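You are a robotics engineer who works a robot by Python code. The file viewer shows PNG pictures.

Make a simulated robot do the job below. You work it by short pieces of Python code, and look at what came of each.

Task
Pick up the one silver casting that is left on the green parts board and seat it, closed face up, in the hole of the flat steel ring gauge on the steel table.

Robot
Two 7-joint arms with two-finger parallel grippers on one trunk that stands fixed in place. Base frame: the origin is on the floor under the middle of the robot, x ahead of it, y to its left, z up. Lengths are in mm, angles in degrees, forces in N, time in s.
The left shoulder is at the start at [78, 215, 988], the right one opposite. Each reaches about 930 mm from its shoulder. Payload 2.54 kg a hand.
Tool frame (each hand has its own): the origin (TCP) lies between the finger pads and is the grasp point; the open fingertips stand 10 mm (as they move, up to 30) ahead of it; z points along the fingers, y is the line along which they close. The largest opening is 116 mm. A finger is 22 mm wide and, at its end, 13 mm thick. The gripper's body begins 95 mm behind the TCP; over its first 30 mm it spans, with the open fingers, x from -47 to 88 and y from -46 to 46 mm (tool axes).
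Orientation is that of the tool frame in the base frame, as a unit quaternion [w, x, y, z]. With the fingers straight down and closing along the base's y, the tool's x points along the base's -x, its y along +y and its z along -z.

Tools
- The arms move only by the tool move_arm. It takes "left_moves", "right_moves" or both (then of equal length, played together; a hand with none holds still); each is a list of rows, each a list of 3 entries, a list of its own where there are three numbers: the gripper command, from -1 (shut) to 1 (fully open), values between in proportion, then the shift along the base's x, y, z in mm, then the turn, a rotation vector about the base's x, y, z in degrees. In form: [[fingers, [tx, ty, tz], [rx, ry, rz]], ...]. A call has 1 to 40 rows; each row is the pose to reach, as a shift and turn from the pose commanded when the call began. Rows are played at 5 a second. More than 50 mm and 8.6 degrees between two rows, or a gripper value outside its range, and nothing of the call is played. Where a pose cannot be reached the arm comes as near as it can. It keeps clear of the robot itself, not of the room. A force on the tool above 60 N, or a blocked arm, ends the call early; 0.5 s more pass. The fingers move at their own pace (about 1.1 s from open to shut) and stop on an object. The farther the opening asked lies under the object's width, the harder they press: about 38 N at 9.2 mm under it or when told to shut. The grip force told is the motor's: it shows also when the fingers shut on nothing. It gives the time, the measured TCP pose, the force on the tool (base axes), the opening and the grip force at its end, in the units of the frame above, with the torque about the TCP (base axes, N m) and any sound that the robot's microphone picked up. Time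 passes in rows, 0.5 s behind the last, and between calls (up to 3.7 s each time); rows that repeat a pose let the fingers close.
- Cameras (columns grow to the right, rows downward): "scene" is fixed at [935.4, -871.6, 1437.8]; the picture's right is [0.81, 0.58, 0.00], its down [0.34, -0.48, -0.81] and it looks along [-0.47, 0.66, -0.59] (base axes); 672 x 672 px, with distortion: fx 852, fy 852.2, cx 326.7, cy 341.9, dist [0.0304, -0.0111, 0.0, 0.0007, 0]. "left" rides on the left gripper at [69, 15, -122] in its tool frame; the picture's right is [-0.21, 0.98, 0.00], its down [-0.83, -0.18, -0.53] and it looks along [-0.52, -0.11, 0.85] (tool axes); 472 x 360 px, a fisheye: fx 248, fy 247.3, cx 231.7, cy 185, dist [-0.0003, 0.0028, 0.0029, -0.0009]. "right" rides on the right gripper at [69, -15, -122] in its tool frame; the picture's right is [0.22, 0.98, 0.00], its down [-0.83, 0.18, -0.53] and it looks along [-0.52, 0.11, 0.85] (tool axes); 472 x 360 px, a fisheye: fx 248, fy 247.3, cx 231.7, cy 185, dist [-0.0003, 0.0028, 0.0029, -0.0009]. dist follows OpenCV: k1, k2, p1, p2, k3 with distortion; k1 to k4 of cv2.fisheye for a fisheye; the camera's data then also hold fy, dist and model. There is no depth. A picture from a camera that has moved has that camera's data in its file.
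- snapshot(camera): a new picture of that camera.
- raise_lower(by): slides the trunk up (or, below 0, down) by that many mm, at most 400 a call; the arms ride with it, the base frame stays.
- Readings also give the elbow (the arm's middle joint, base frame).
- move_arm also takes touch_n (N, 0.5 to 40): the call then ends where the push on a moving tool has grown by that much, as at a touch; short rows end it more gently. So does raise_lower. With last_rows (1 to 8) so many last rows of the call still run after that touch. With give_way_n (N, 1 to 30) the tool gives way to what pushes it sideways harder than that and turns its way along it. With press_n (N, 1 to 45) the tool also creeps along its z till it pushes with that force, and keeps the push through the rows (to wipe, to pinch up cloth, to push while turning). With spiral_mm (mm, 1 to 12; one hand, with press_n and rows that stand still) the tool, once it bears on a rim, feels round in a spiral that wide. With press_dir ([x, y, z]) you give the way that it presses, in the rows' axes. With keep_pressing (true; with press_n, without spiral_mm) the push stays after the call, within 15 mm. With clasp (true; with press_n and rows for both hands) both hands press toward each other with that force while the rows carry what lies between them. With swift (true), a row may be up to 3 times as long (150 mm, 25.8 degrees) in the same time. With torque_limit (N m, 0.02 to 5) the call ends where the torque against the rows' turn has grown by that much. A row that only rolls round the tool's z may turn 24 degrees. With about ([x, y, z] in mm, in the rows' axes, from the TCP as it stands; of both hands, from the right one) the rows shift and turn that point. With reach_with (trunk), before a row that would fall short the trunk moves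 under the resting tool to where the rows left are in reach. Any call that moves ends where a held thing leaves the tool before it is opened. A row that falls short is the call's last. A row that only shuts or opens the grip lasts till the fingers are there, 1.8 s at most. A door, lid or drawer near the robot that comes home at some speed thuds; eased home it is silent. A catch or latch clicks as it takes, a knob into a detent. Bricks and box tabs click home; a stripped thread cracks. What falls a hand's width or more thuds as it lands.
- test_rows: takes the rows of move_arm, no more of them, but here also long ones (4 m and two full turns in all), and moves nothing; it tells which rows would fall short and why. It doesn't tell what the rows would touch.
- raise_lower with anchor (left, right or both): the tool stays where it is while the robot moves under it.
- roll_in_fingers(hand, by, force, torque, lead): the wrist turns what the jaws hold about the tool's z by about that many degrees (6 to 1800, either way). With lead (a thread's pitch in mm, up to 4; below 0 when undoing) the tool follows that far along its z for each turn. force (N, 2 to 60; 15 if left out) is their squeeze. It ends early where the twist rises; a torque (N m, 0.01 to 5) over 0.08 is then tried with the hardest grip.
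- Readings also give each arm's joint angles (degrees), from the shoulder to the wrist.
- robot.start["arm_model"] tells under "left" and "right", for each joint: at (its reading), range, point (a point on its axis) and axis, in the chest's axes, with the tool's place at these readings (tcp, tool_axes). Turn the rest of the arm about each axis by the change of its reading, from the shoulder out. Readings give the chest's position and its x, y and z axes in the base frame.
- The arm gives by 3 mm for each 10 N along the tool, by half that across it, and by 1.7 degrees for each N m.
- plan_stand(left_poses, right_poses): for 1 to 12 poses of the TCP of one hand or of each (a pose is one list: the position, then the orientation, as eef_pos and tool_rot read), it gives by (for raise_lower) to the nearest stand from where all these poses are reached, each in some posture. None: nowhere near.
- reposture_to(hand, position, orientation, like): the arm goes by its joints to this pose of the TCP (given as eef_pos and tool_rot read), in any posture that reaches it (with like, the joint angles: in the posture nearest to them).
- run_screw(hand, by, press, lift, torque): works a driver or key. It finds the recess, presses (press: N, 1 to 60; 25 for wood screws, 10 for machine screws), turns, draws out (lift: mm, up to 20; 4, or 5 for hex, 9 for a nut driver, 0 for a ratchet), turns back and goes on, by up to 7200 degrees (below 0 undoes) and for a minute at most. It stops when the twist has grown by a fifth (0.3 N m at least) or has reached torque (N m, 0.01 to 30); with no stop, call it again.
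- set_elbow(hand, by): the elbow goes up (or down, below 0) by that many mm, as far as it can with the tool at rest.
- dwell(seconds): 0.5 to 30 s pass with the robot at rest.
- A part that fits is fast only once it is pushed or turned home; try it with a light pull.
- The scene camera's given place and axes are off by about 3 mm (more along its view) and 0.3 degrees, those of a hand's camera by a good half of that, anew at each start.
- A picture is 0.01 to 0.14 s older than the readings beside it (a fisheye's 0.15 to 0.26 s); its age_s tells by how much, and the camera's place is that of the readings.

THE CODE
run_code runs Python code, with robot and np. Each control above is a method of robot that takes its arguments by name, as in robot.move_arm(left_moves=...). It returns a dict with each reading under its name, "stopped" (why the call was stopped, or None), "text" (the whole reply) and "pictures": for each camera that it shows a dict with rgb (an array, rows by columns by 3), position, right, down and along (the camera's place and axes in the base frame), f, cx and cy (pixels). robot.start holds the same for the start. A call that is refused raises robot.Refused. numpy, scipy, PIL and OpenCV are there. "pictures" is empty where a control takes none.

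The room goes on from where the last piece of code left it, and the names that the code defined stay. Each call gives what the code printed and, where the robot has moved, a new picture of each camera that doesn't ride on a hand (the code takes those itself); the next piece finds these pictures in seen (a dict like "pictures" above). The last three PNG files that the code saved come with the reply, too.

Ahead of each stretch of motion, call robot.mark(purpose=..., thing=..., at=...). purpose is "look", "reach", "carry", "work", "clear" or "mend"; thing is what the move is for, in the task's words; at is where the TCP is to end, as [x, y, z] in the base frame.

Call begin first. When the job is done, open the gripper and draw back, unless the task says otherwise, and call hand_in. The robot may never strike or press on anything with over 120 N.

Request:
begin()

```text
The code runs in /workdir/runs/start0.
clock: 0.0
left_eef_pos: [333.3, -29.7, 1086.1]
left_tool_rot: [0.0, -0.001, 1.0, -0.001]
left_contact_force: [0.3, -0.9, 0.1]
left_ft_torque: [0.0, -0.02, -0.03]
left_opening: 115.9
left_gripper_force: 0.1
left_joint angles: [123.8, 14.1, -67.9, 97.6, -50.5, 111.1, -82.0]
left_elbow: [361.3, 285.3, 1189.2]
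right_eef_pos: [348.3, -449.2, 1121.2]
right_tool_rot: [0.0, 0.0, 1.0, -0.001]
right_contact_force: [0.1, -0.6, 0.3]
right_ft_torque: [-0.02, 0.04, 0.01]
right_opening: 116.0
right_gripper_force: 0.1
right_joint angles: [126.6, -14.5, 68.2, 91.0, 49.7, 115.2, 86.9]
right_elbow: [347.6, -148.3, 1198.8]
trunk travel left (down, up): [-225.0, 64.0]
chest position: [47.8, 0.4, 988.4]
chest axes: [[1.0, 0.0, 0.0], [0.0, 1.0, 0.0], [0.0, 0.0, 1.0]]
at 0 s; pictures: scene
```

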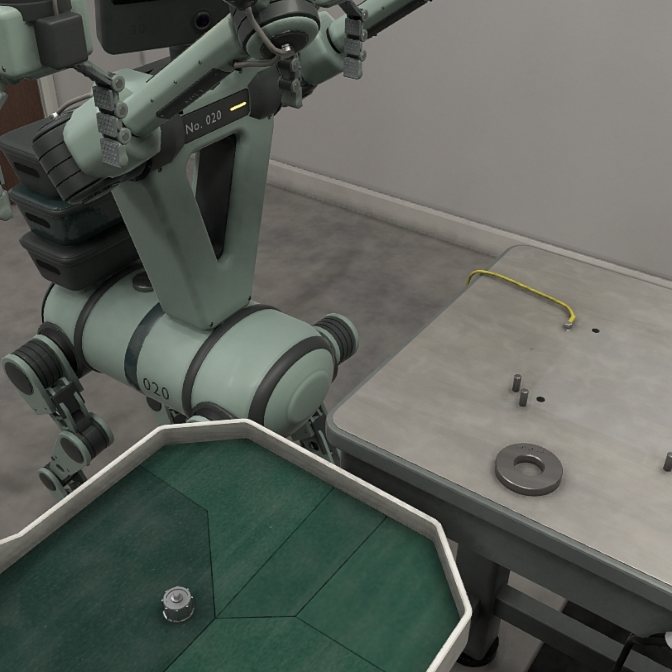

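```python
from PIL import Image
import cv2, json
print(robot.start.keys())
sc=robot.start['pictures']['scene']
print({k:v for k,v in sc.items() if k!='rgb'})
im=Image.fromarray(sc['rgb'])
a=im.crop((145,570,215,640)).resize((700,700),Image.BICUBIC)
b=im.crop((485,425,575,515)).resize((700,700),Image.BICUBIC)
o=Image.new('RGB',(1400,700));o.paste(a,(0,0));o.paste(b,(700,0));o.save('z.png')
L=robot.snapshot(camera='left');R=robot.snapshot(camera='right')
print(L['text']);print(R['text'])
pl=L['pictures']['left'];pr=R['pictures']['right']
print({k:v for k,v in pr.items() if k!='rgb'})
Image.fromarray(pl['rgb']).resize((944,720),Image.BICUBIC).save('l.png')
Image.fromarray(pr['rgb']).resize((944,720),Image.BICUBIC).save('r.png')
print(robot.start['arm_model'])
```

```text
dict_keys(['stopped', 'text', 'clock', 'left_eef_pos', 'left_tool_rot', 'left_contact_force', 'left_ft_torque', 'left_opening', 'left_gripper_force', 'left_joint angles', 'left_elbow', 'right_eef_pos', 'right_tool_rot', 'right_contact_force', 'right_ft_torque', 'right_opening', 'right_gripper_force', 'right_joint angles', 'right_elbow', 'trunk travel left (down, up)', 'chest position', 'chest axes', 'pictures', 'arm_model'])
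{'position': array([ 935.4, -871.6, 1437.8]), 'right': array([0.8133, 0.5819, 0.    ]), 'down': array([ 0.3424, -0.4785, -0.8086]), 'along': array([-0.4705,  0.6576, -0.5884]), 'f': 852.0, 'cx': 326.7, 'cy': 341.9, 'fy': 852.2, 'dist': array([ 0.0304, -0.0111,  0.    ,  0.0007,  0.    ]), 'model': 'radial', 'age_s': 0.085}
taken
taken
{'position': array([ 278.7, -463.5, 1243.4]), 'right': array([-0.2157,  0.9765, -0.0026]), 'down': array([0.8257, 0.1838, 0.5333]), 'along': array([ 0.5212,  0.1129, -0.8459]), 'f': 248.0, 'cx': 231.7, 'cy': 185.0, 'fy': 247.3, 'dist': array([-0.0003,  0.0028,  0.0029, -0.0009]), 'model': 'fisheye', 'age_s': 0.25}
{'left': {'at': [123.75, 14.13, -67.94, 97.63, -50.54, 111.14, -82.04], 'range': [[-66.0, 170.0], [-23.0, 147.0], [-147.0, 147.0], [2.0, 144.0], [-164.0, 164.0], [-115.0, 115.0], [-172.0, 172.0]], 'point': [[30.0, 150.6, 0.0], [30.0, 215.0, 0.0], [114.7, 240.6, 56.6], [311.8, 282.5, 197.3], [313.8, 184.5, 248.6], [284.4, -29.0, 332.4], [284.4, -29.1, 277.4]], 'axis': [[0.0, -1.0, 0.0], [-0.5556, 0.0, 0.8314], [-0.8063, -0.2441, -0.5388], [0.5912, -0.3642, -0.7196], [0.1275, 0.9232, -0.3625], [0.9906, -0.1368, -0.0001], [0.0003, 0.0019, 1.0]], 'slides': [False, False, False, False, False, False, False], 'tcp': [284.3, -29.4, 97.4], 'tool_axes': [[-1.0, -0.0016, 0.0003], [-0.0016, 1.0, -0.0019], [-0.0003, -0.0019, -1.0]]}, 'right': {'at': [126.63, -14.48, 68.19, 90.97, 49.74, 115.16, 86.91], 'range': [[-66.0, 170.0], [-23.0, 147.0], [-147.0, 147.0], [2.0, 144.0], [-164.0, 164.0], [-115.0, 115.0], [-172.0, 172.0]], 'point': [[30.0, -150.6, 0.0], [30.0, -215.0, 0.0], [111.6, -188.7, 60.7], [301.3, -145.4, 210.9], [311.5, -239.0, 269.1], [300.3, -447.8, 367.7], [300.3, -447.9, 312.7]], 'axis': [[0.0, -1.0, 0.0], [0.5966, 0.0, -0.8025],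 [0.777, 0.2501, 0.5777], [0.6285, -0.3597, -0.6896], [-0.0485, -0.903, 0.4269], [0.9986, -0.0532, 0.0007], [0.0006, -0.0019, -1.0]], 'slides': [False, False, False, False, False, False, False], 'tcp': [300.5, -448.2, 132.8], 'tool_axes': [[-1.0, -0.0006, -0.0006], [-0.0006, 1.0, -0.0019], [0.0006, -0.0019, -1.0]]}}
at 0 s; pictures: z.png, l.png, r.png
```

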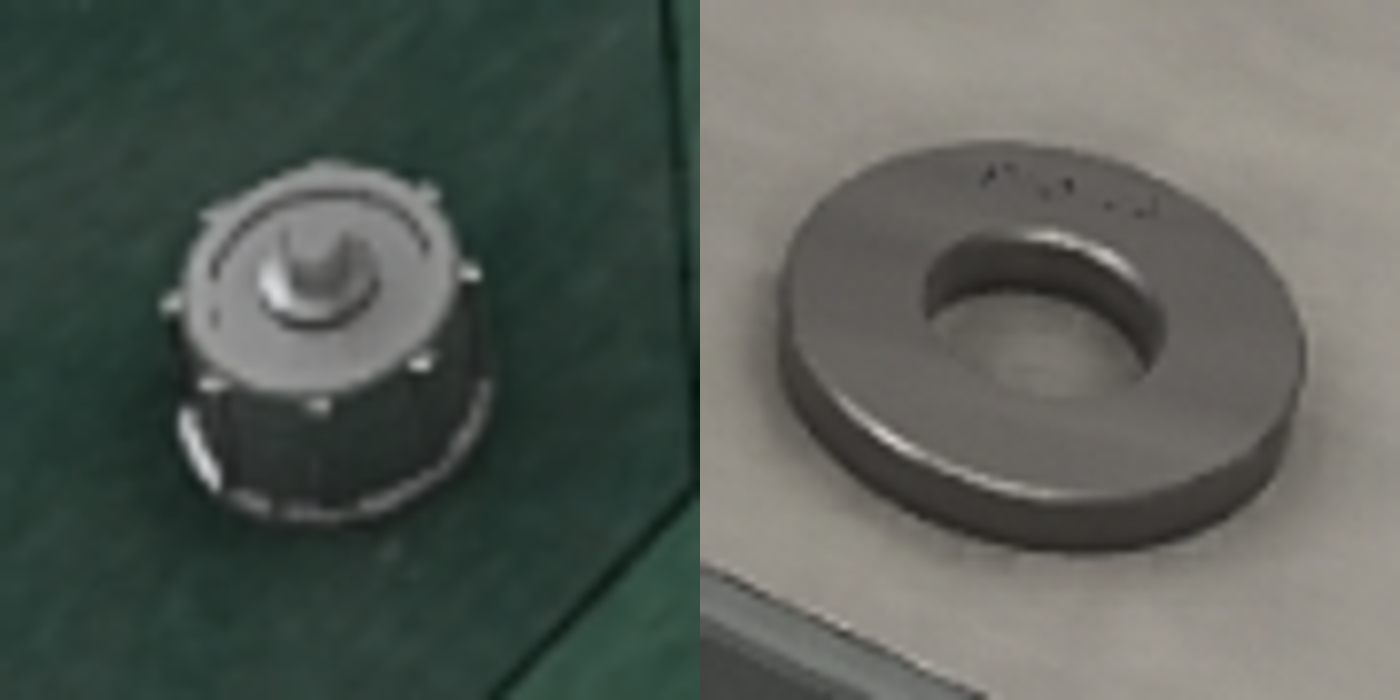

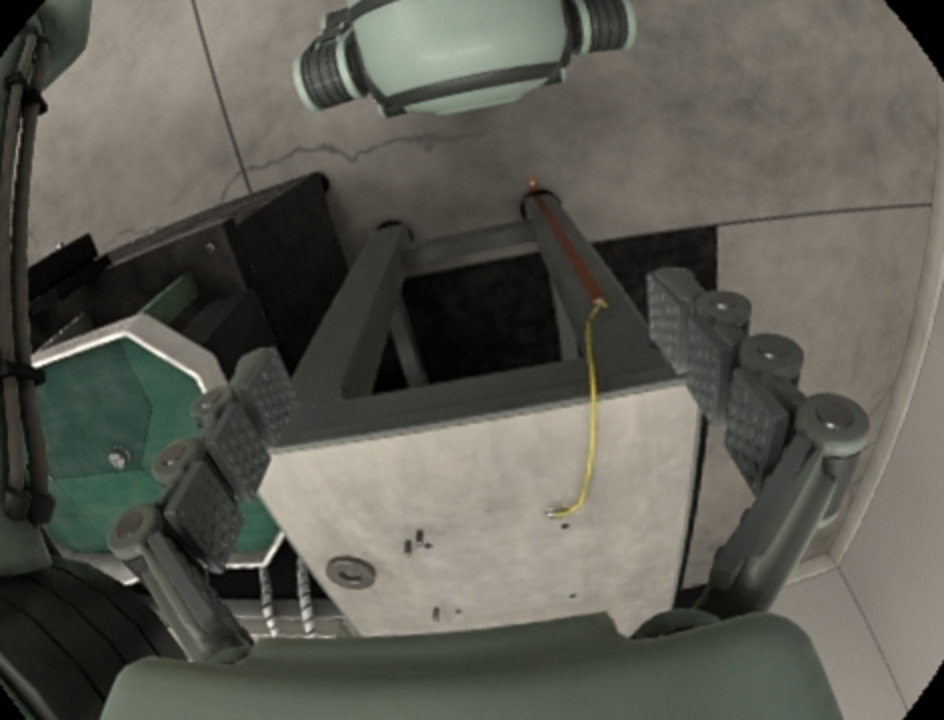

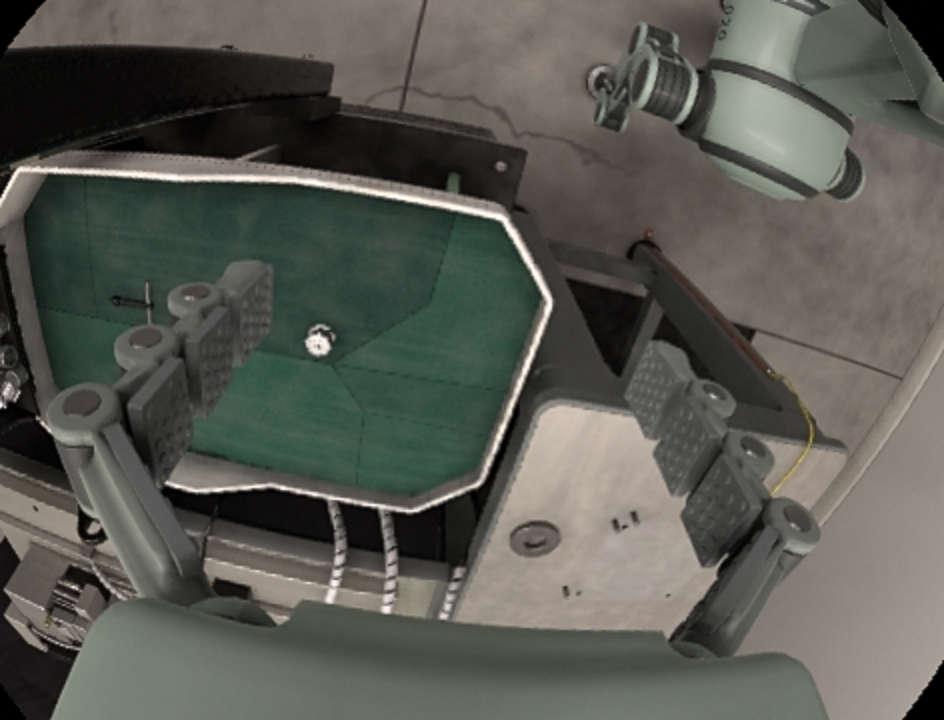

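```python
def ray(p,u,v):
    K=np.array([[p['f'],0,p['cx']],[0,p['fy'],p['cy']],[0,0,1.]])
    pt=np.array([[[u,v]]],float)
    if p['model']=='fisheye':
        x,y=cv2.fisheye.undistortPoints(pt,K,np.array(p['dist'],float))[0,0]
    else:
        x,y=cv2.undistortPoints(pt,K,np.array(p['dist'],float))[0,0]
    d=np.array(p['right'])*x+np.array(p['down'])*y+np.array(p['along'])
    return np.array(p['position'],float),d/np.linalg.norm(d)
def proj(p,P):
    P=np.atleast_2d(np.array(P,float))-np.array(p['position'])
    Rm=np.array([p['right'],p['down'],p['along']])
    c=(P@Rm.T).reshape(-1,1,3)
    K=np.array([[p['f'],0,p['cx']],[0,p['fy'],p['cy']],[0,0,1.]])
    if p['model']=='fisheye':
        uv,_=cv2.fisheye.projectPoints(c,np.zeros(3),np.zeros(3),K,np.array(p['dist'],float))
    else:
        uv,_=cv2.projectPoints(c,np.zeros(3),np.zeros(3),K,np.array(p['dist'],float))
    return uv.reshape(-1,2)
def tri(rs):
    A=np.zeros((3,3));b=np.zeros(3)
    for o,d in rs:
        M=np.eye(3)-np.outer(d,d);A+=M;b+=M@o
    X=np.linalg.solve(A,b)
    return X,[round(float(np.linalg.norm(np.cross(X-o,d))),1) for o,d in rs]
def onz(p,u,v,z):
    o,d=ray(p,u,v);return o+d*(z-o[2])/d[2]
def crop(p,u,v,h,s=700):
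    return Image.fromarray(p['rgb']).crop((u-h,v-h,u+h,v+h)).resize((s,s),Image.BICUBIC)
print(tri([ray(sc,176.7,597.2),ray(pr,159,171),ray(pl,58,229)]))
print(tri([ray(sc,528.7,465.3),ray(pr,267.5,269.5),ray(pl,175,286.5)]))
o=Image.new('RGB',(1400,1400));o.paste(crop(pr,160,170,20),(0,0));o.paste(crop(pl,60,229,20),(700,0));o.paste(crop(pr,267,269,20),(0,700));o.paste(crop(pl,175,286,20),(700,700));o.save('z.png')
```

```text
(array([ 547.00896146, -558.69047749,  806.97784336]), [0.6, 0.9, 0.5])
(array([ 746.44206567, -268.43247079,  852.9337586 ]), [1.1, 0.4, 1.5])
at 0 s; pictures: z.png
```

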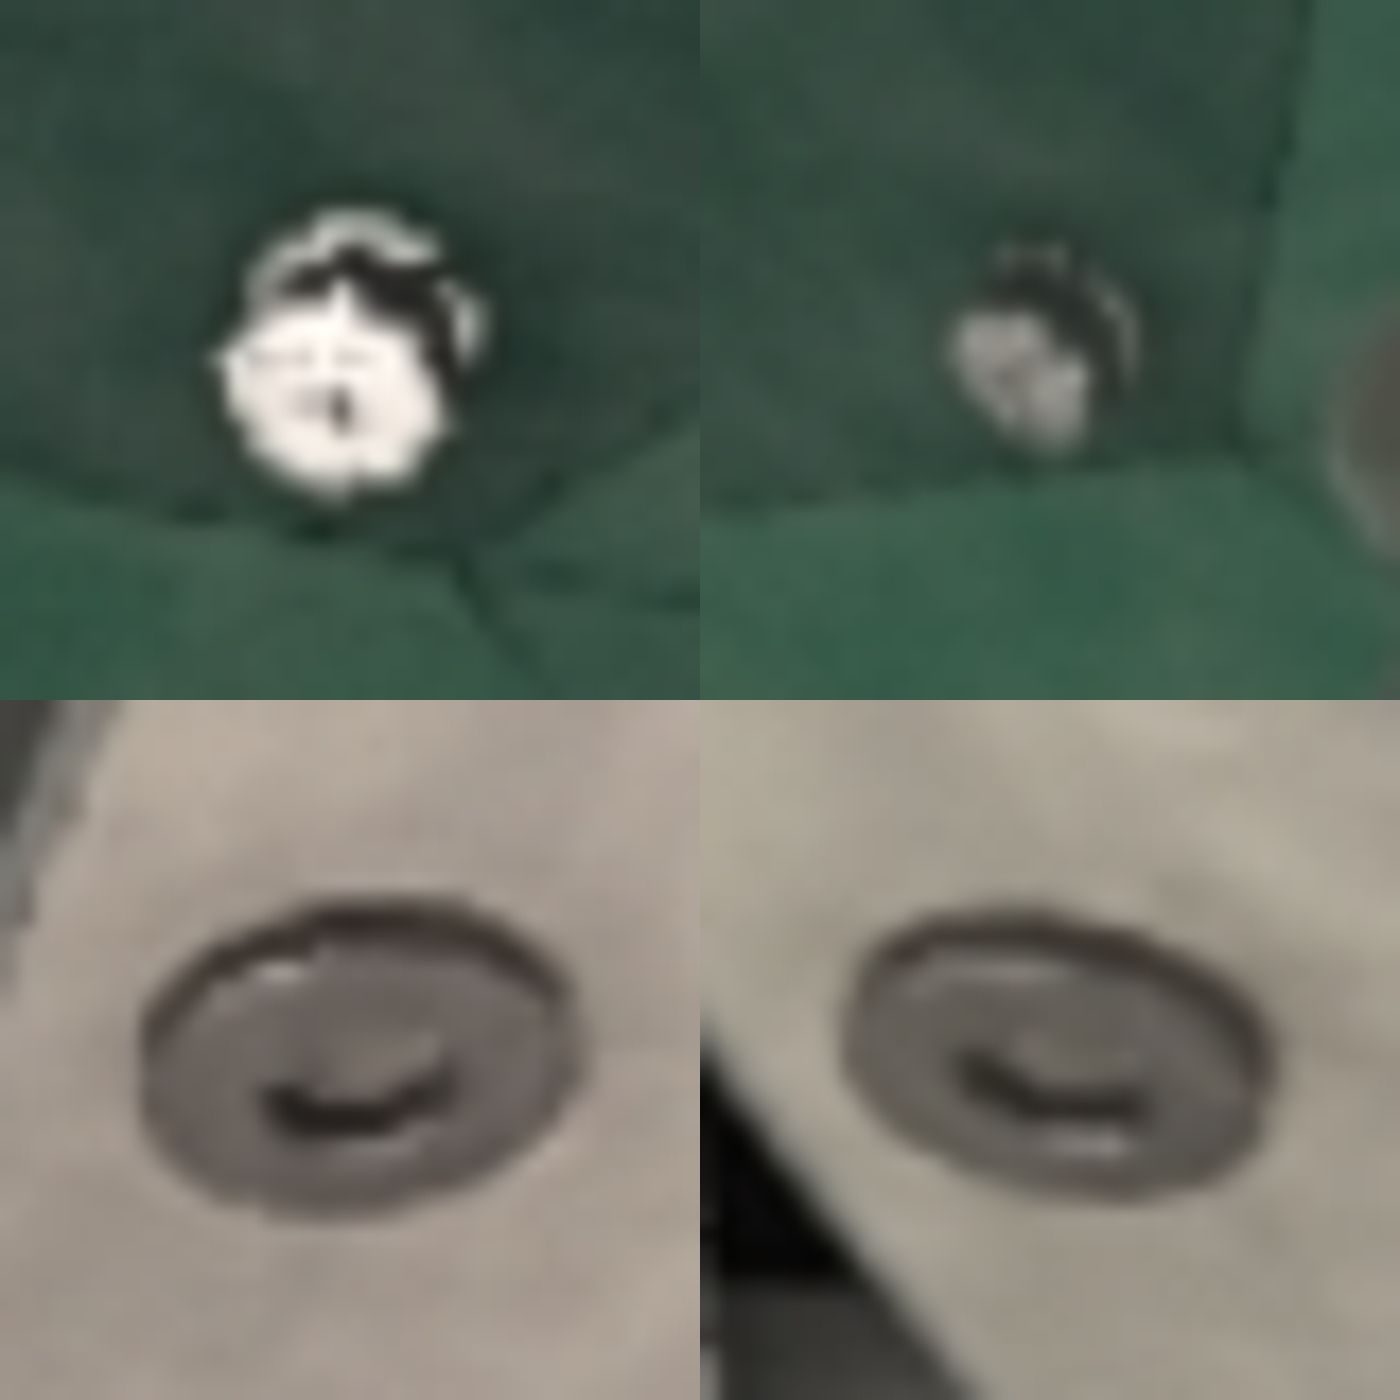

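```python
from PIL import ImageDraw
from scipy.optimize import least_squares
def circ(c,r,n=90):
    t=np.linspace(0,2*np.pi,n)
    return np.c_[c[0]+r*np.cos(t),c[1]+r*np.sin(t),np.full(n,c[2])]
def overlay(p,u,v,h,curves,s=900,gain=1.0):
    a=np.clip((p['rgb'].astype(float)/255)**(1/gain)*255,0,255).astype(np.uint8)
    im=Image.fromarray(a).crop((u-h,v-h,u+h,v+h)).resize((s,s),Image.BICUBIC)
    d=ImageDraw.Draw(im);k=s/(2*h)
    for P,col in curves:
        uv=(proj(p,P)+0.5-np.array([u-h,v-h]))*k
        if len(uv)==1:
            x,y=uv[0];d.line([x-6,y,x+6,y],fill=col);d.line([x,y-6,x,y+6],fill=col)
        else: d.line([tuple(q) for q in uv],fill=col,width=1)
    return im
def fitc(p,pts,z):
    P=np.array([onz(p,u,v,z)[:2] for u,v in pts])
    f=lambda x:np.linalg.norm(P-x[:2],axis=1)-x[2]
    r=least_squares(f,[*P.mean(0),10]);return r.x,np.abs(r.fun).max()
cz=lambda pts:[(145+x/10-.5,570+y/10-.5) for x,y in pts]
rz=lambda pts:[(485+(x-700)/7.778-.5,425+y/7.778-.5) for x,y in pts]
print('cast top',fitc(sc,cz([(184,300),(205,360),(290,394),(380,375),(445,320),(461,265),(420,195),(340,166),(250,188),(200,245)]),806))
for z in (784,786,788,790): print('cast bottom',z,fitc(sc,cz([(178,425),(200,480),(260,516),(330,524),(410,500),(470,450),(493,395)]),z))
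print('ring out',fitc(sc,rz([(782,290),(830,195),(920,150),(1010,140),(1130,165),(1240,235),(1303,340),(1270,435),(1170,490),(1060,498),(930,465),(830,390)]),853))
print('ring in',fitc(sc,rz([(922,295),(950,250),(1020,232),(1100,250),(1150,290),(1168,335),(1140,382),(1070,400),(990,382),(940,342)]),853))
for z in (841,843,845): print('ring bottom',z,fitc(sc,rz([(782,370),(830,450),(930,520),(1080,552),(1200,530),(1270,480),(1298,420)]),z))
```

```text
cast top (array([ 546.43401567, -557.73114832,   12.19588269]), np.float64(0.3961736026462308))
cast bottom 784 (array([ 542.43502171, -554.75235548,   14.38360789]), np.float64(0.158978181142027))
cast bottom 786 (array([ 543.63711708, -555.72160493,   14.33960787]), np.float64(0.15849186062193965))
cast bottom 788 (array([ 544.83921246, -556.69085438,   14.29560784]), np.float64(0.15800554009846834))
cast bottom 790 (array([ 546.04130784, -557.66010383,   14.25160782]), np.float64(0.15751921958806392))
ring out (array([ 745.2549117 , -269.22425992,   31.65108861]), np.float64(0.35770028177076796))
ring in (array([ 745.56917962, -269.00170102,   14.89529402]), np.float64(0.19429610813103437))
ring bottom 841 (array([ 744.54468632, -265.58863065,   32.16395612]), np.float64(0.22757587793977763))
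ring bottom 843 (array([ 745.18428188, -267.61949985,   32.05616806]), np.float64(0.22681322430253203))
ring bottom 845 (array([ 745.82387743, -269.65036905,   31.94838   ]), np.float64(0.22605057047443466))
at 0 s; pictures: none, as the robot has not moved
```

```python
from scipy.spatial.transform import Rotation as Ro
ribs=cz([(172,302),(211,384),(319,404),(422,362),(469,271),(428,192),(322,163),(213,214)])
P=np.array([onz(sc,u,v,805) for u,v in ribs]);c=P.mean(0);print(c)
print(np.round(np.degrees(np.arctan2(P[:,1]-c[1],P[:,0]-c[0])),1),np.round(np.linalg.norm(P-c,axis=1),1))
# board junction and rim corner
print('junction',tri([ray(sc,215.5,617.5),ray(pr,165.8,181.5),ray(pl,70.6,234.5)]))
print('rim',tri([ray(sc,246,421),ray(pr,275,150)]),tri([ray(sc,436,522),ray(pr,240,242)]))
def q_of(R):
    x,y,z,w=R.as_quat();return [w,x,y,z]
def R_of(q): return Ro.from_quat([q[1],q[2],q[3],q[0]])
R0=Ro.from_quat([0,1,0,0])
def Rdown(yaw): return Ro.from_euler('z',yaw,degrees=True)*R0
p0=np.array(robot.start['right_eef_pos'])
for yaw in (0,-30,-45,-60,30):
    rows=[[0,list(np.array(t)-p0),[0,0,yaw]] for t in ([547,-558,890],[547,-558,828],[547,-558,915],[746,-268,915],[746,-268,883])]
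    print(yaw,robot.test_rows(right_moves=rows)['text'])
print(robot.plan_stand(right_poses=[[547,-558,828,*q_of(Rdown(-45))],[746,-268,915,*q_of(Rdown(-45))],[746,-268,883,*q_of(Rdown(-45))]])['text'])
```

```text
[ 546.17955154 -557.80619696  805.        ]
[-136.9  -92.4  -46.5   -2.9   42.2   86.1  132.9  179.7] [13.  13.1 12.6 13.  13.2 13.1 13.4 13.2]
junction (array([ 581.40467975, -545.45434723,  790.61723742]), [1.1, 1.2, 2.2])
rim (array([ 448.4220039 , -343.03318733,  811.22926468]), [1.3, 1.3]) (array([ 695.20035274, -353.41404172,  817.5271657 ]), [1.9, 1.9])
0 every row is in reach
-30 right hand would fall short: row 4, 5 (row 4: joint 7 at its end (1 is at the shoulder); short by 101.0 mm and 0.0 degrees; another posture of the arm reaches the last pose; with reach_with the robot looks for a place from which the rows are in reach)
-45 right hand would fall short: row 4, 5 (row 4: joint 7 at its end (1 is at the shoulder); short by 194.0 mm and 0.0 degrees; another posture of the arm reaches the last pose; with reach_with the robot looks for a place from which the rows are in reach)
-60 right hand would fall short: row 4, 5 (row 4: joint 7 at its end (1 is at the shoulder); short by 317.0 mm and 0.0 degrees; another posture of the arm reaches the last pose; with reach_with the robot looks for a place from which the rows are in reach)
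30 every row is in reach
by: None
at 0 s; pictures: scene
```

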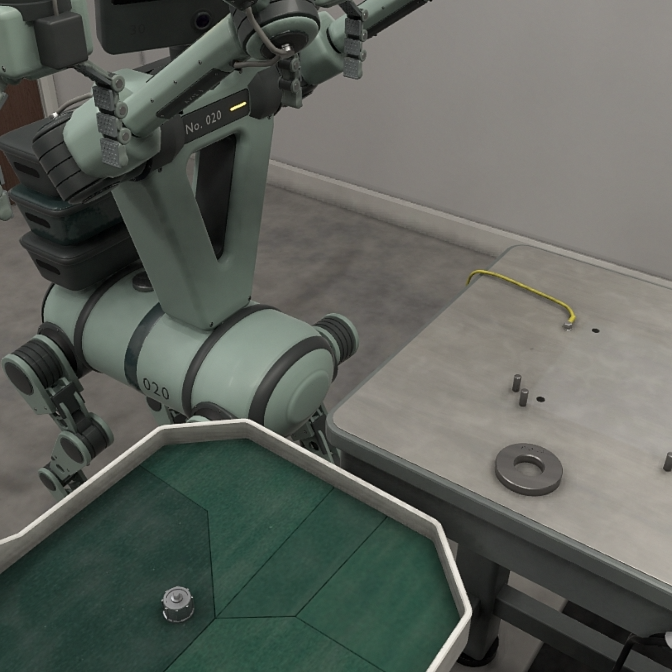

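```python
def g_of(mm): return float(np.clip(mm/58-1,-1,1))
cmd={'p':p0.copy(),'R':R_of(robot.start['right_tool_rot'])}
def rows_to(p,R,g0,g1,n):
    dp=np.array(p,float)-cmd['p'];rv=(R*cmd['R'].inv()).as_rotvec(degrees=True)
    t=np.arange(1,n+1)/n
    # trapezoid speed profile
    v=np.minimum(1,np.minimum((np.arange(n)+.7)/2.2,(n-np.arange(n)-.3)/2.7));s=np.cumsum(v)/v.sum()
    return [[float(g0+(g1-g0)*k),[float(x) for x in dp*k],[float(x) for x in rv*k]] for k in s]
YAW=110.5
rv=(Rdown(YAW)*cmd['R'].inv()).as_rotvec(degrees=True)
rows=[[0,list(np.array(t)-p0),list(rv)] for t in ([546,-558,870],[546,-558,828],[546,-558,915],[746,-268,915],[746,-268,883])]
print(robot.test_rows(right_moves=rows)['text'])
rows=rows_to([546.4,-558,868],Rdown(YAW),1,g_of(46),16)
print(np.round([np.r_[r[0],r[1],r[2]] for r in rows],1))
print(robot.test_rows(right_moves=rows)['text'])
```

```text
every row is in reach
[[ 1.000e+00  4.500e+00 -2.500e+00 -5.800e+00  0.000e+00  0.000e+00
   2.500e+00]
 [ 9.000e-01  1.550e+01 -8.500e+00 -1.980e+01  0.000e+00  0.000e+00
   8.600e+00]
 [ 8.000e-01  2.960e+01 -1.630e+01 -3.790e+01  0.000e+00  0.000e+00
   1.650e+01]
 [ 7.000e-01  4.380e+01 -2.410e+01 -5.600e+01  0.000e+00  0.000e+00
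   2.440e+01]
 [ 6.000e-01  5.800e+01 -3.180e+01 -7.410e+01  0.000e+00  0.000e+00
   3.230e+01]
 [ 6.000e-01  7.210e+01 -3.960e+01 -9.220e+01  0.000e+00  0.000e+00
   4.020e+01]
 [ 5.000e-01  8.630e+01 -4.740e+01 -1.103e+02  0.000e+00  0.000e+00
   4.810e+01]
 [ 4.000e-01  1.005e+02 -5.520e+01 -1.284e+02  0.000e+00  1.000e-01
   5.600e+01]
 [ 3.000e-01  1.147e+02 -6.300e+01 -1.465e+02  0.000e+00  1.000e-01
   6.400e+01]
 [ 2.000e-01  1.288e+02 -7.080e+01 -1.647e+02  0.000e+00  1.000e-01
   7.190e+01]
 [ 1.000e-01  1.430e+02 -7.850e+01 -1.828e+02  1.000e-01  1.000e-01
   7.980e+01]
 [ 0.000e+00  1.572e+02 -8.630e+01 -2.009e+02  1.000e-01  1.000e-01
   8.770e+01]
 [-0.000e+00  1.713e+02 -9.410e+01 -2.190e+02  1.000e-01  1.000e-01
   9.560e+01]
 [-1.000e-01  1.855e+02 -1.019e+02 -2.371e+02  1.000e-01  1.000e-01
   1.035e+02]
 [-2.000e-01  1.944e+02 -1.068e+02 -2.485e+02  1.000e-01  1.000e-01
   1.085e+02]
 [-2.000e-01  1.981e+02 -1.088e+02 -2.532e+02  1.000e-01  1.000e-01
   1.105e+02]]
every row is in reach
at 0 s; pictures: scene
```

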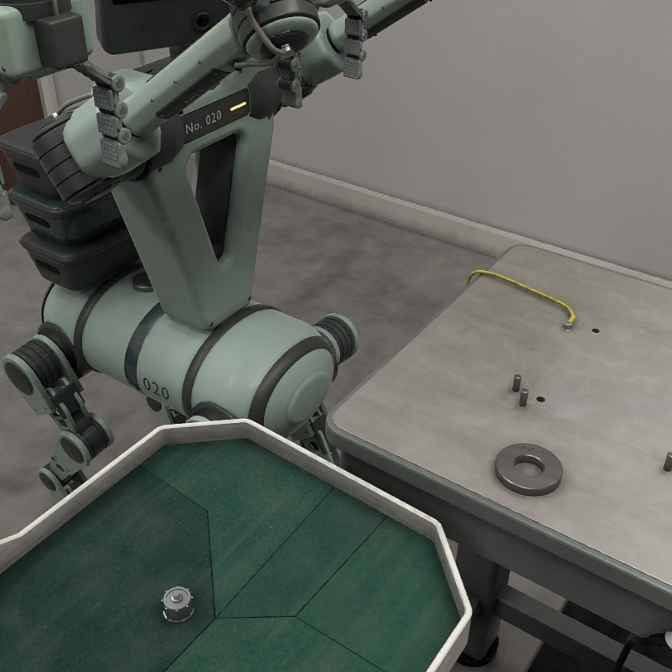

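```python
np.set_printoptions(suppress=True,precision=2)
def go(p,R,g0,g1,n,**k):
    r=robot.move_arm(right_moves=rows_to(p,R,g0,g1,n),**k)
    cmd['p']=np.array(p,float);cmd['R']=R
    print(r['text']);return r
robot.mark(purpose='reach',thing='silver casting',at=[546.4,-558,828])
r1=go([546.4,-558,866],Rdown(YAW),1,g_of(40),16)
h1=robot.snapshot(camera='right')['pictures']['right'];s1=robot.snapshot(camera='scene')['pictures']['scene']
Image.fromarray(h1['rgb']).resize((1416,1080),Image.BICUBIC).save('r.png')
crop(s1,175,570,80,960).save('z.png')
```

```text
clock: 3.7
left_eef_pos: [333.2, -29.8, 1086.2]
left_tool_rot: [0.0, -0.001, 1.0, -0.001]
left_contact_force: [-0.2, 0.5, -0.4]
left_ft_torque: [0.01, -0.01, 0.01]
left_opening: 115.9
left_gripper_force: 0.0
left_joint angles: [123.7, 14.1, -68.0, 97.7, -50.6, 111.1, -82.0]
left_elbow: [361.3, 285.3, 1189.2]
right_eef_pos: [548.5, -556.3, 864.4]
right_tool_rot: [0.002, 0.822, -0.569, 0.001]
right_contact_force: [-0.7, -0.2, -1.3]
right_ft_torque: [0.0, -0.01, -0.02]
right_opening: 40.4
right_gripper_force: 0.1
right_joint angles: [116.6, 3.4, 109.6, 69.2, 57.3, 81.5, 3.9]
right_elbow: [392.8, -253.1, 1138.4]
right joints allow a turn about the tool's z of: [170.0, -200.0]
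trunk travel left (down, up): [-225.0, 64.0]
chest position: [47.7, 0.4, 988.9]
chest axes: [[1.0, 0.0, 0.0001], [0.0, 1.0, -0.0001], [-0.0001, 0.0001, 1.0]]
at 4 s; pictures: scene, r.png, z.png
```

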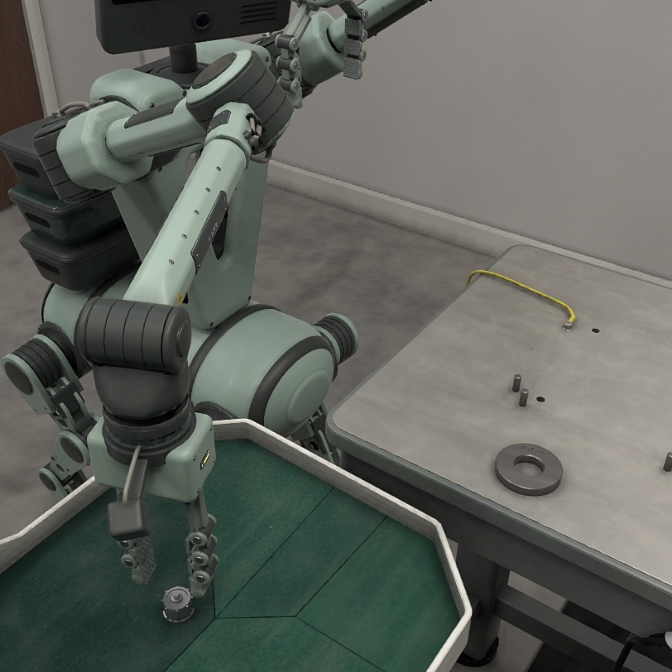

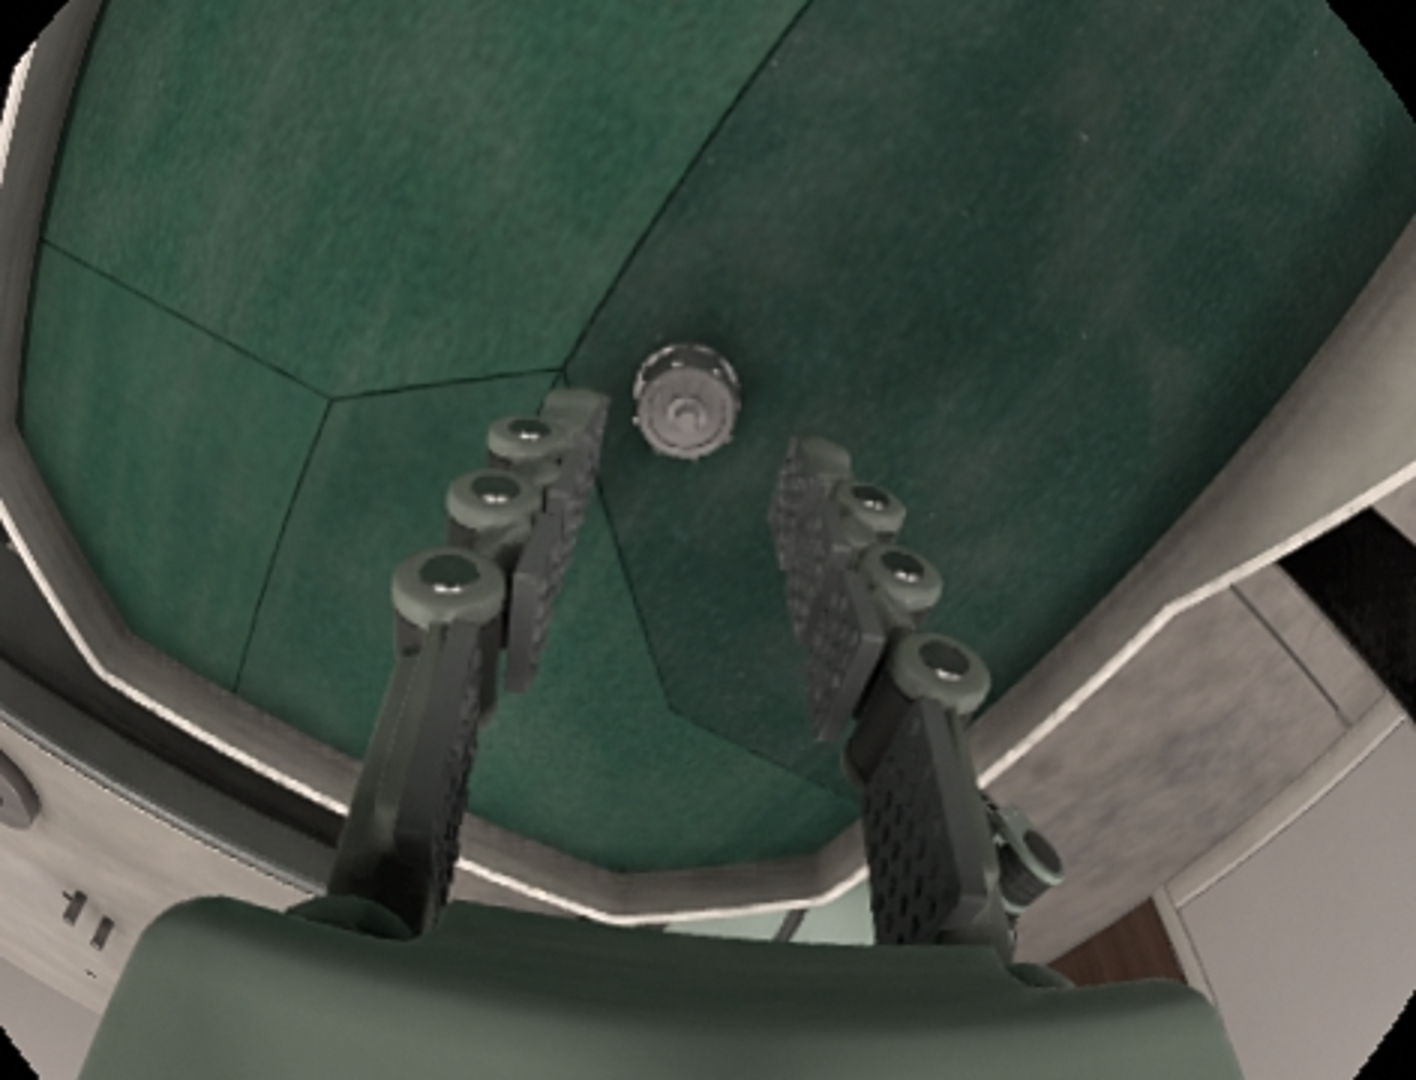

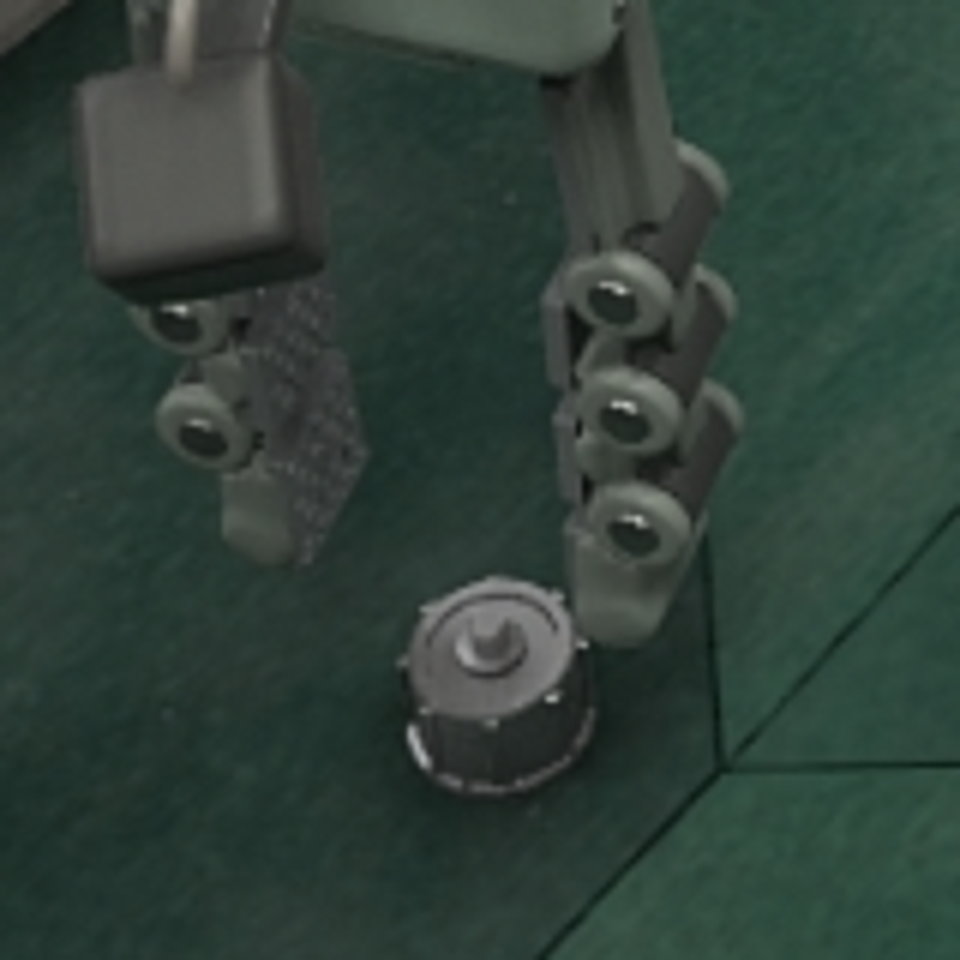

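```python
sn=robot.snapshot(camera='right');print({k:v for k,v in sn.items() if k!='pictures'})
h1b=sn['pictures']['right']
print({k:v for k,v in h1.items() if k!='rgb'});print({k:v for k,v in h1b.items() if k!='rgb'})
def toolpts(r,P):
    return R_of(r['right_tool_rot']).apply(np.array(P,float))+np.array(r['right_eef_pos'])
def tips(r,z,w):
    return [(toolpts(r,[[11,s*w/2,z-15],[11,s*w/2,z],[-11,s*w/2,z],[-11,s*w/2,z-15]]),'red') for s in (1,-1)]
cv=[(circ([546.4,-557.7,806],12.2),'yellow'),(circ([546.4,-557.7,790.5],14.25),'cyan')]
overlay(h1b,232,150,60,cv+tips(r1,28,40.4),1200,1.5).save('r.png')
overlay(s1,172,585,45,cv+tips(r1,28,40.4),1080,1.5).save('z.png')
```

```text
{'stopped': None, 'text': 'taken', 'taken': ''}
{'position': array([ 585. , -614.5,  987.2]), 'right': array([-0.84, -0.54,  0.  ]), 'down': array([-0.46,  0.71,  0.53]), 'along': array([-0.29,  0.45, -0.85]), 'f': 248.0, 'cx': 231.7, 'cy': 185.0, 'fy': 247.3, 'dist': array([-0.,  0.,  0., -0.]), 'model': 'fisheye', 'age_s': 0.232}
{'position': array([ 585. , -614.5,  987.2]), 'right': array([-0.84, -0.54,  0.  ]), 'down': array([-0.46,  0.71,  0.53]), 'along': array([-0.29,  0.45, -0.85]), 'f': 248.0, 'cx': 231.7, 'cy': 185.0, 'fy': 247.3, 'dist': array([-0.,  0.,  0., -0.]), 'model': 'fisheye', 'age_s': 0.232}
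at 4 s; pictures: r.png, z.png
```

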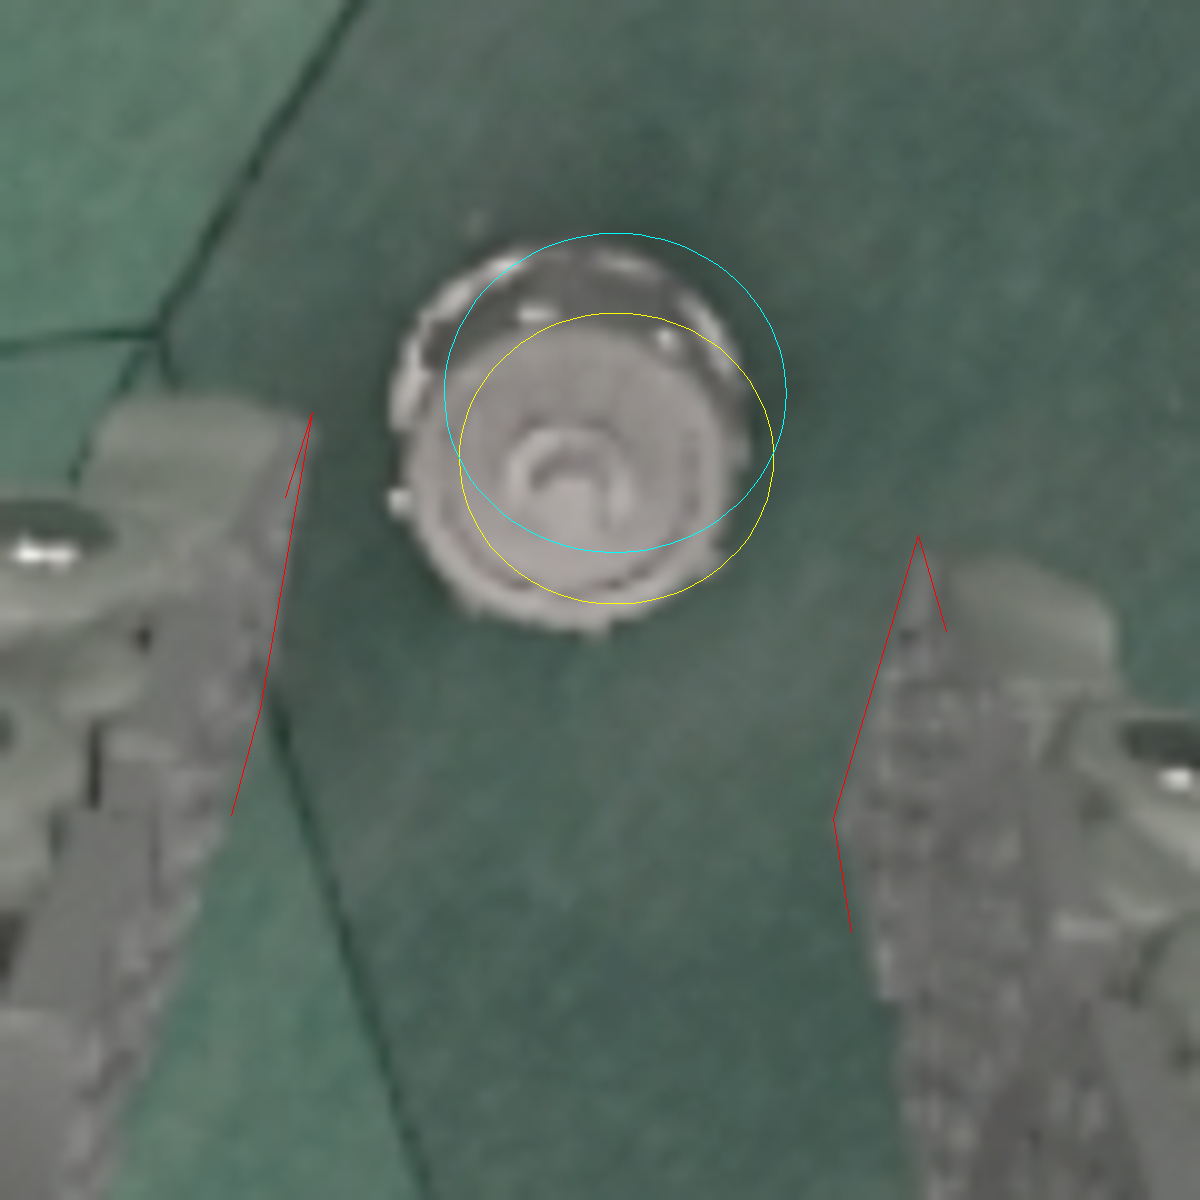

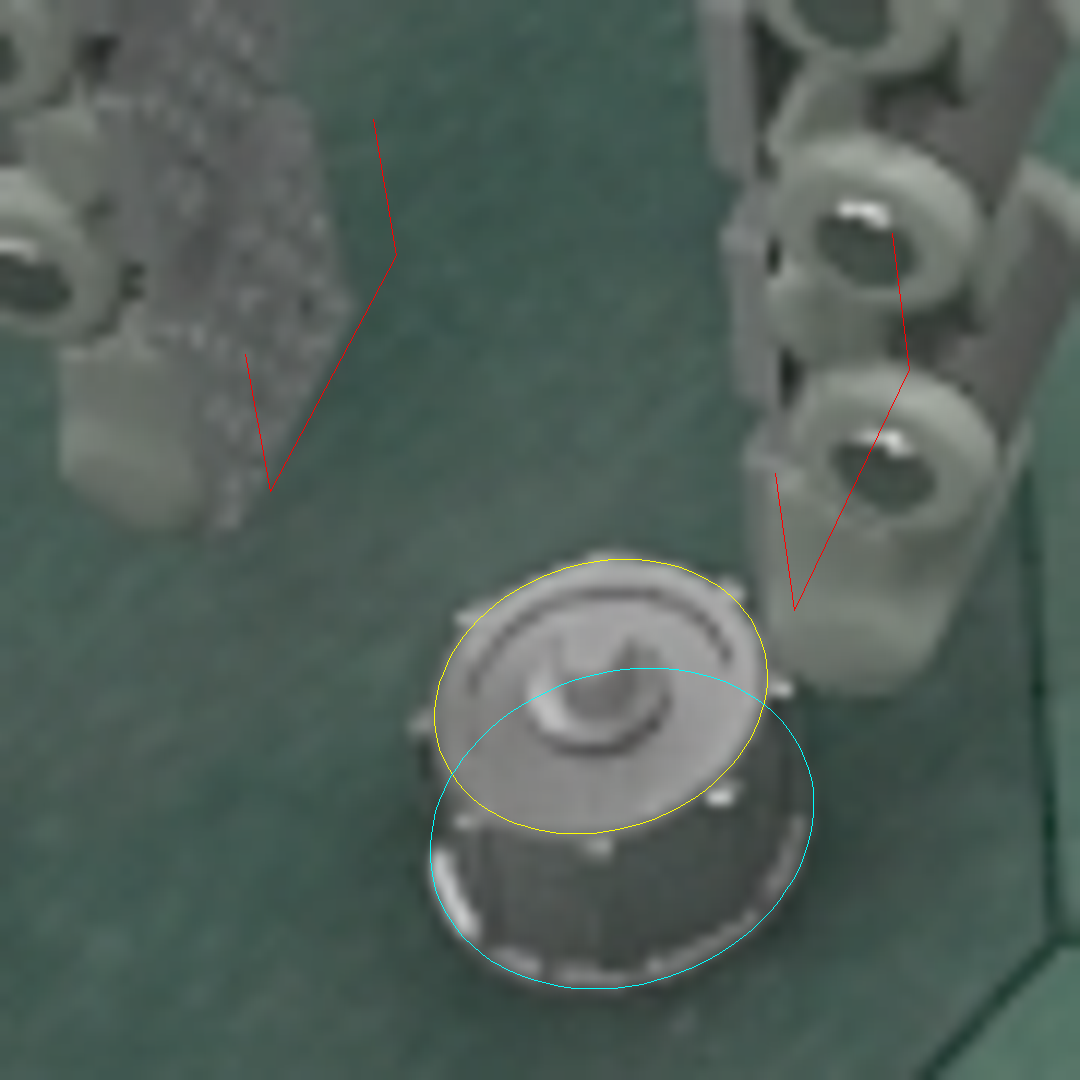

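```python
def cropg(p,u,v,h,s,gain=1.6):
    a=np.clip((p['rgb'].astype(float)/255)**(1/gain)*255,0,255).astype(np.uint8)
    return Image.fromarray(a).crop((u-h,v-h,u+h,v+h)).resize((s,s),Image.BICUBIC)
items=[[(sc,296,616),(h1,110,133),(pr,181,205),None],
[(sc,208,511),(h1,223,236),(pr,216,150),(pl,75,200)],
[(sc,540,399),None,(pr,318,260),(pl,214,273)],
[(sc,595,330),None,None,(pl,282,263)]]
o=Image.new('RGB',(1200,1200))
for i,row in enumerate(items):
    for j,it in enumerate(row):
        if it:
            im=cropg(*it,10,300);d=ImageDraw.Draw(im);d.line([146,150,154,150],fill='red');d.line([150,146,150,154],fill='red');o.paste(im,(300*j,300*i))
o.save('z.png')
cropg(h1,232,180,110,1320).save('r.png')
cropg(s1,170,565,50,1200).save('s.png')
```

```text
at 4 s; pictures: z.png, r.png, s.png
```

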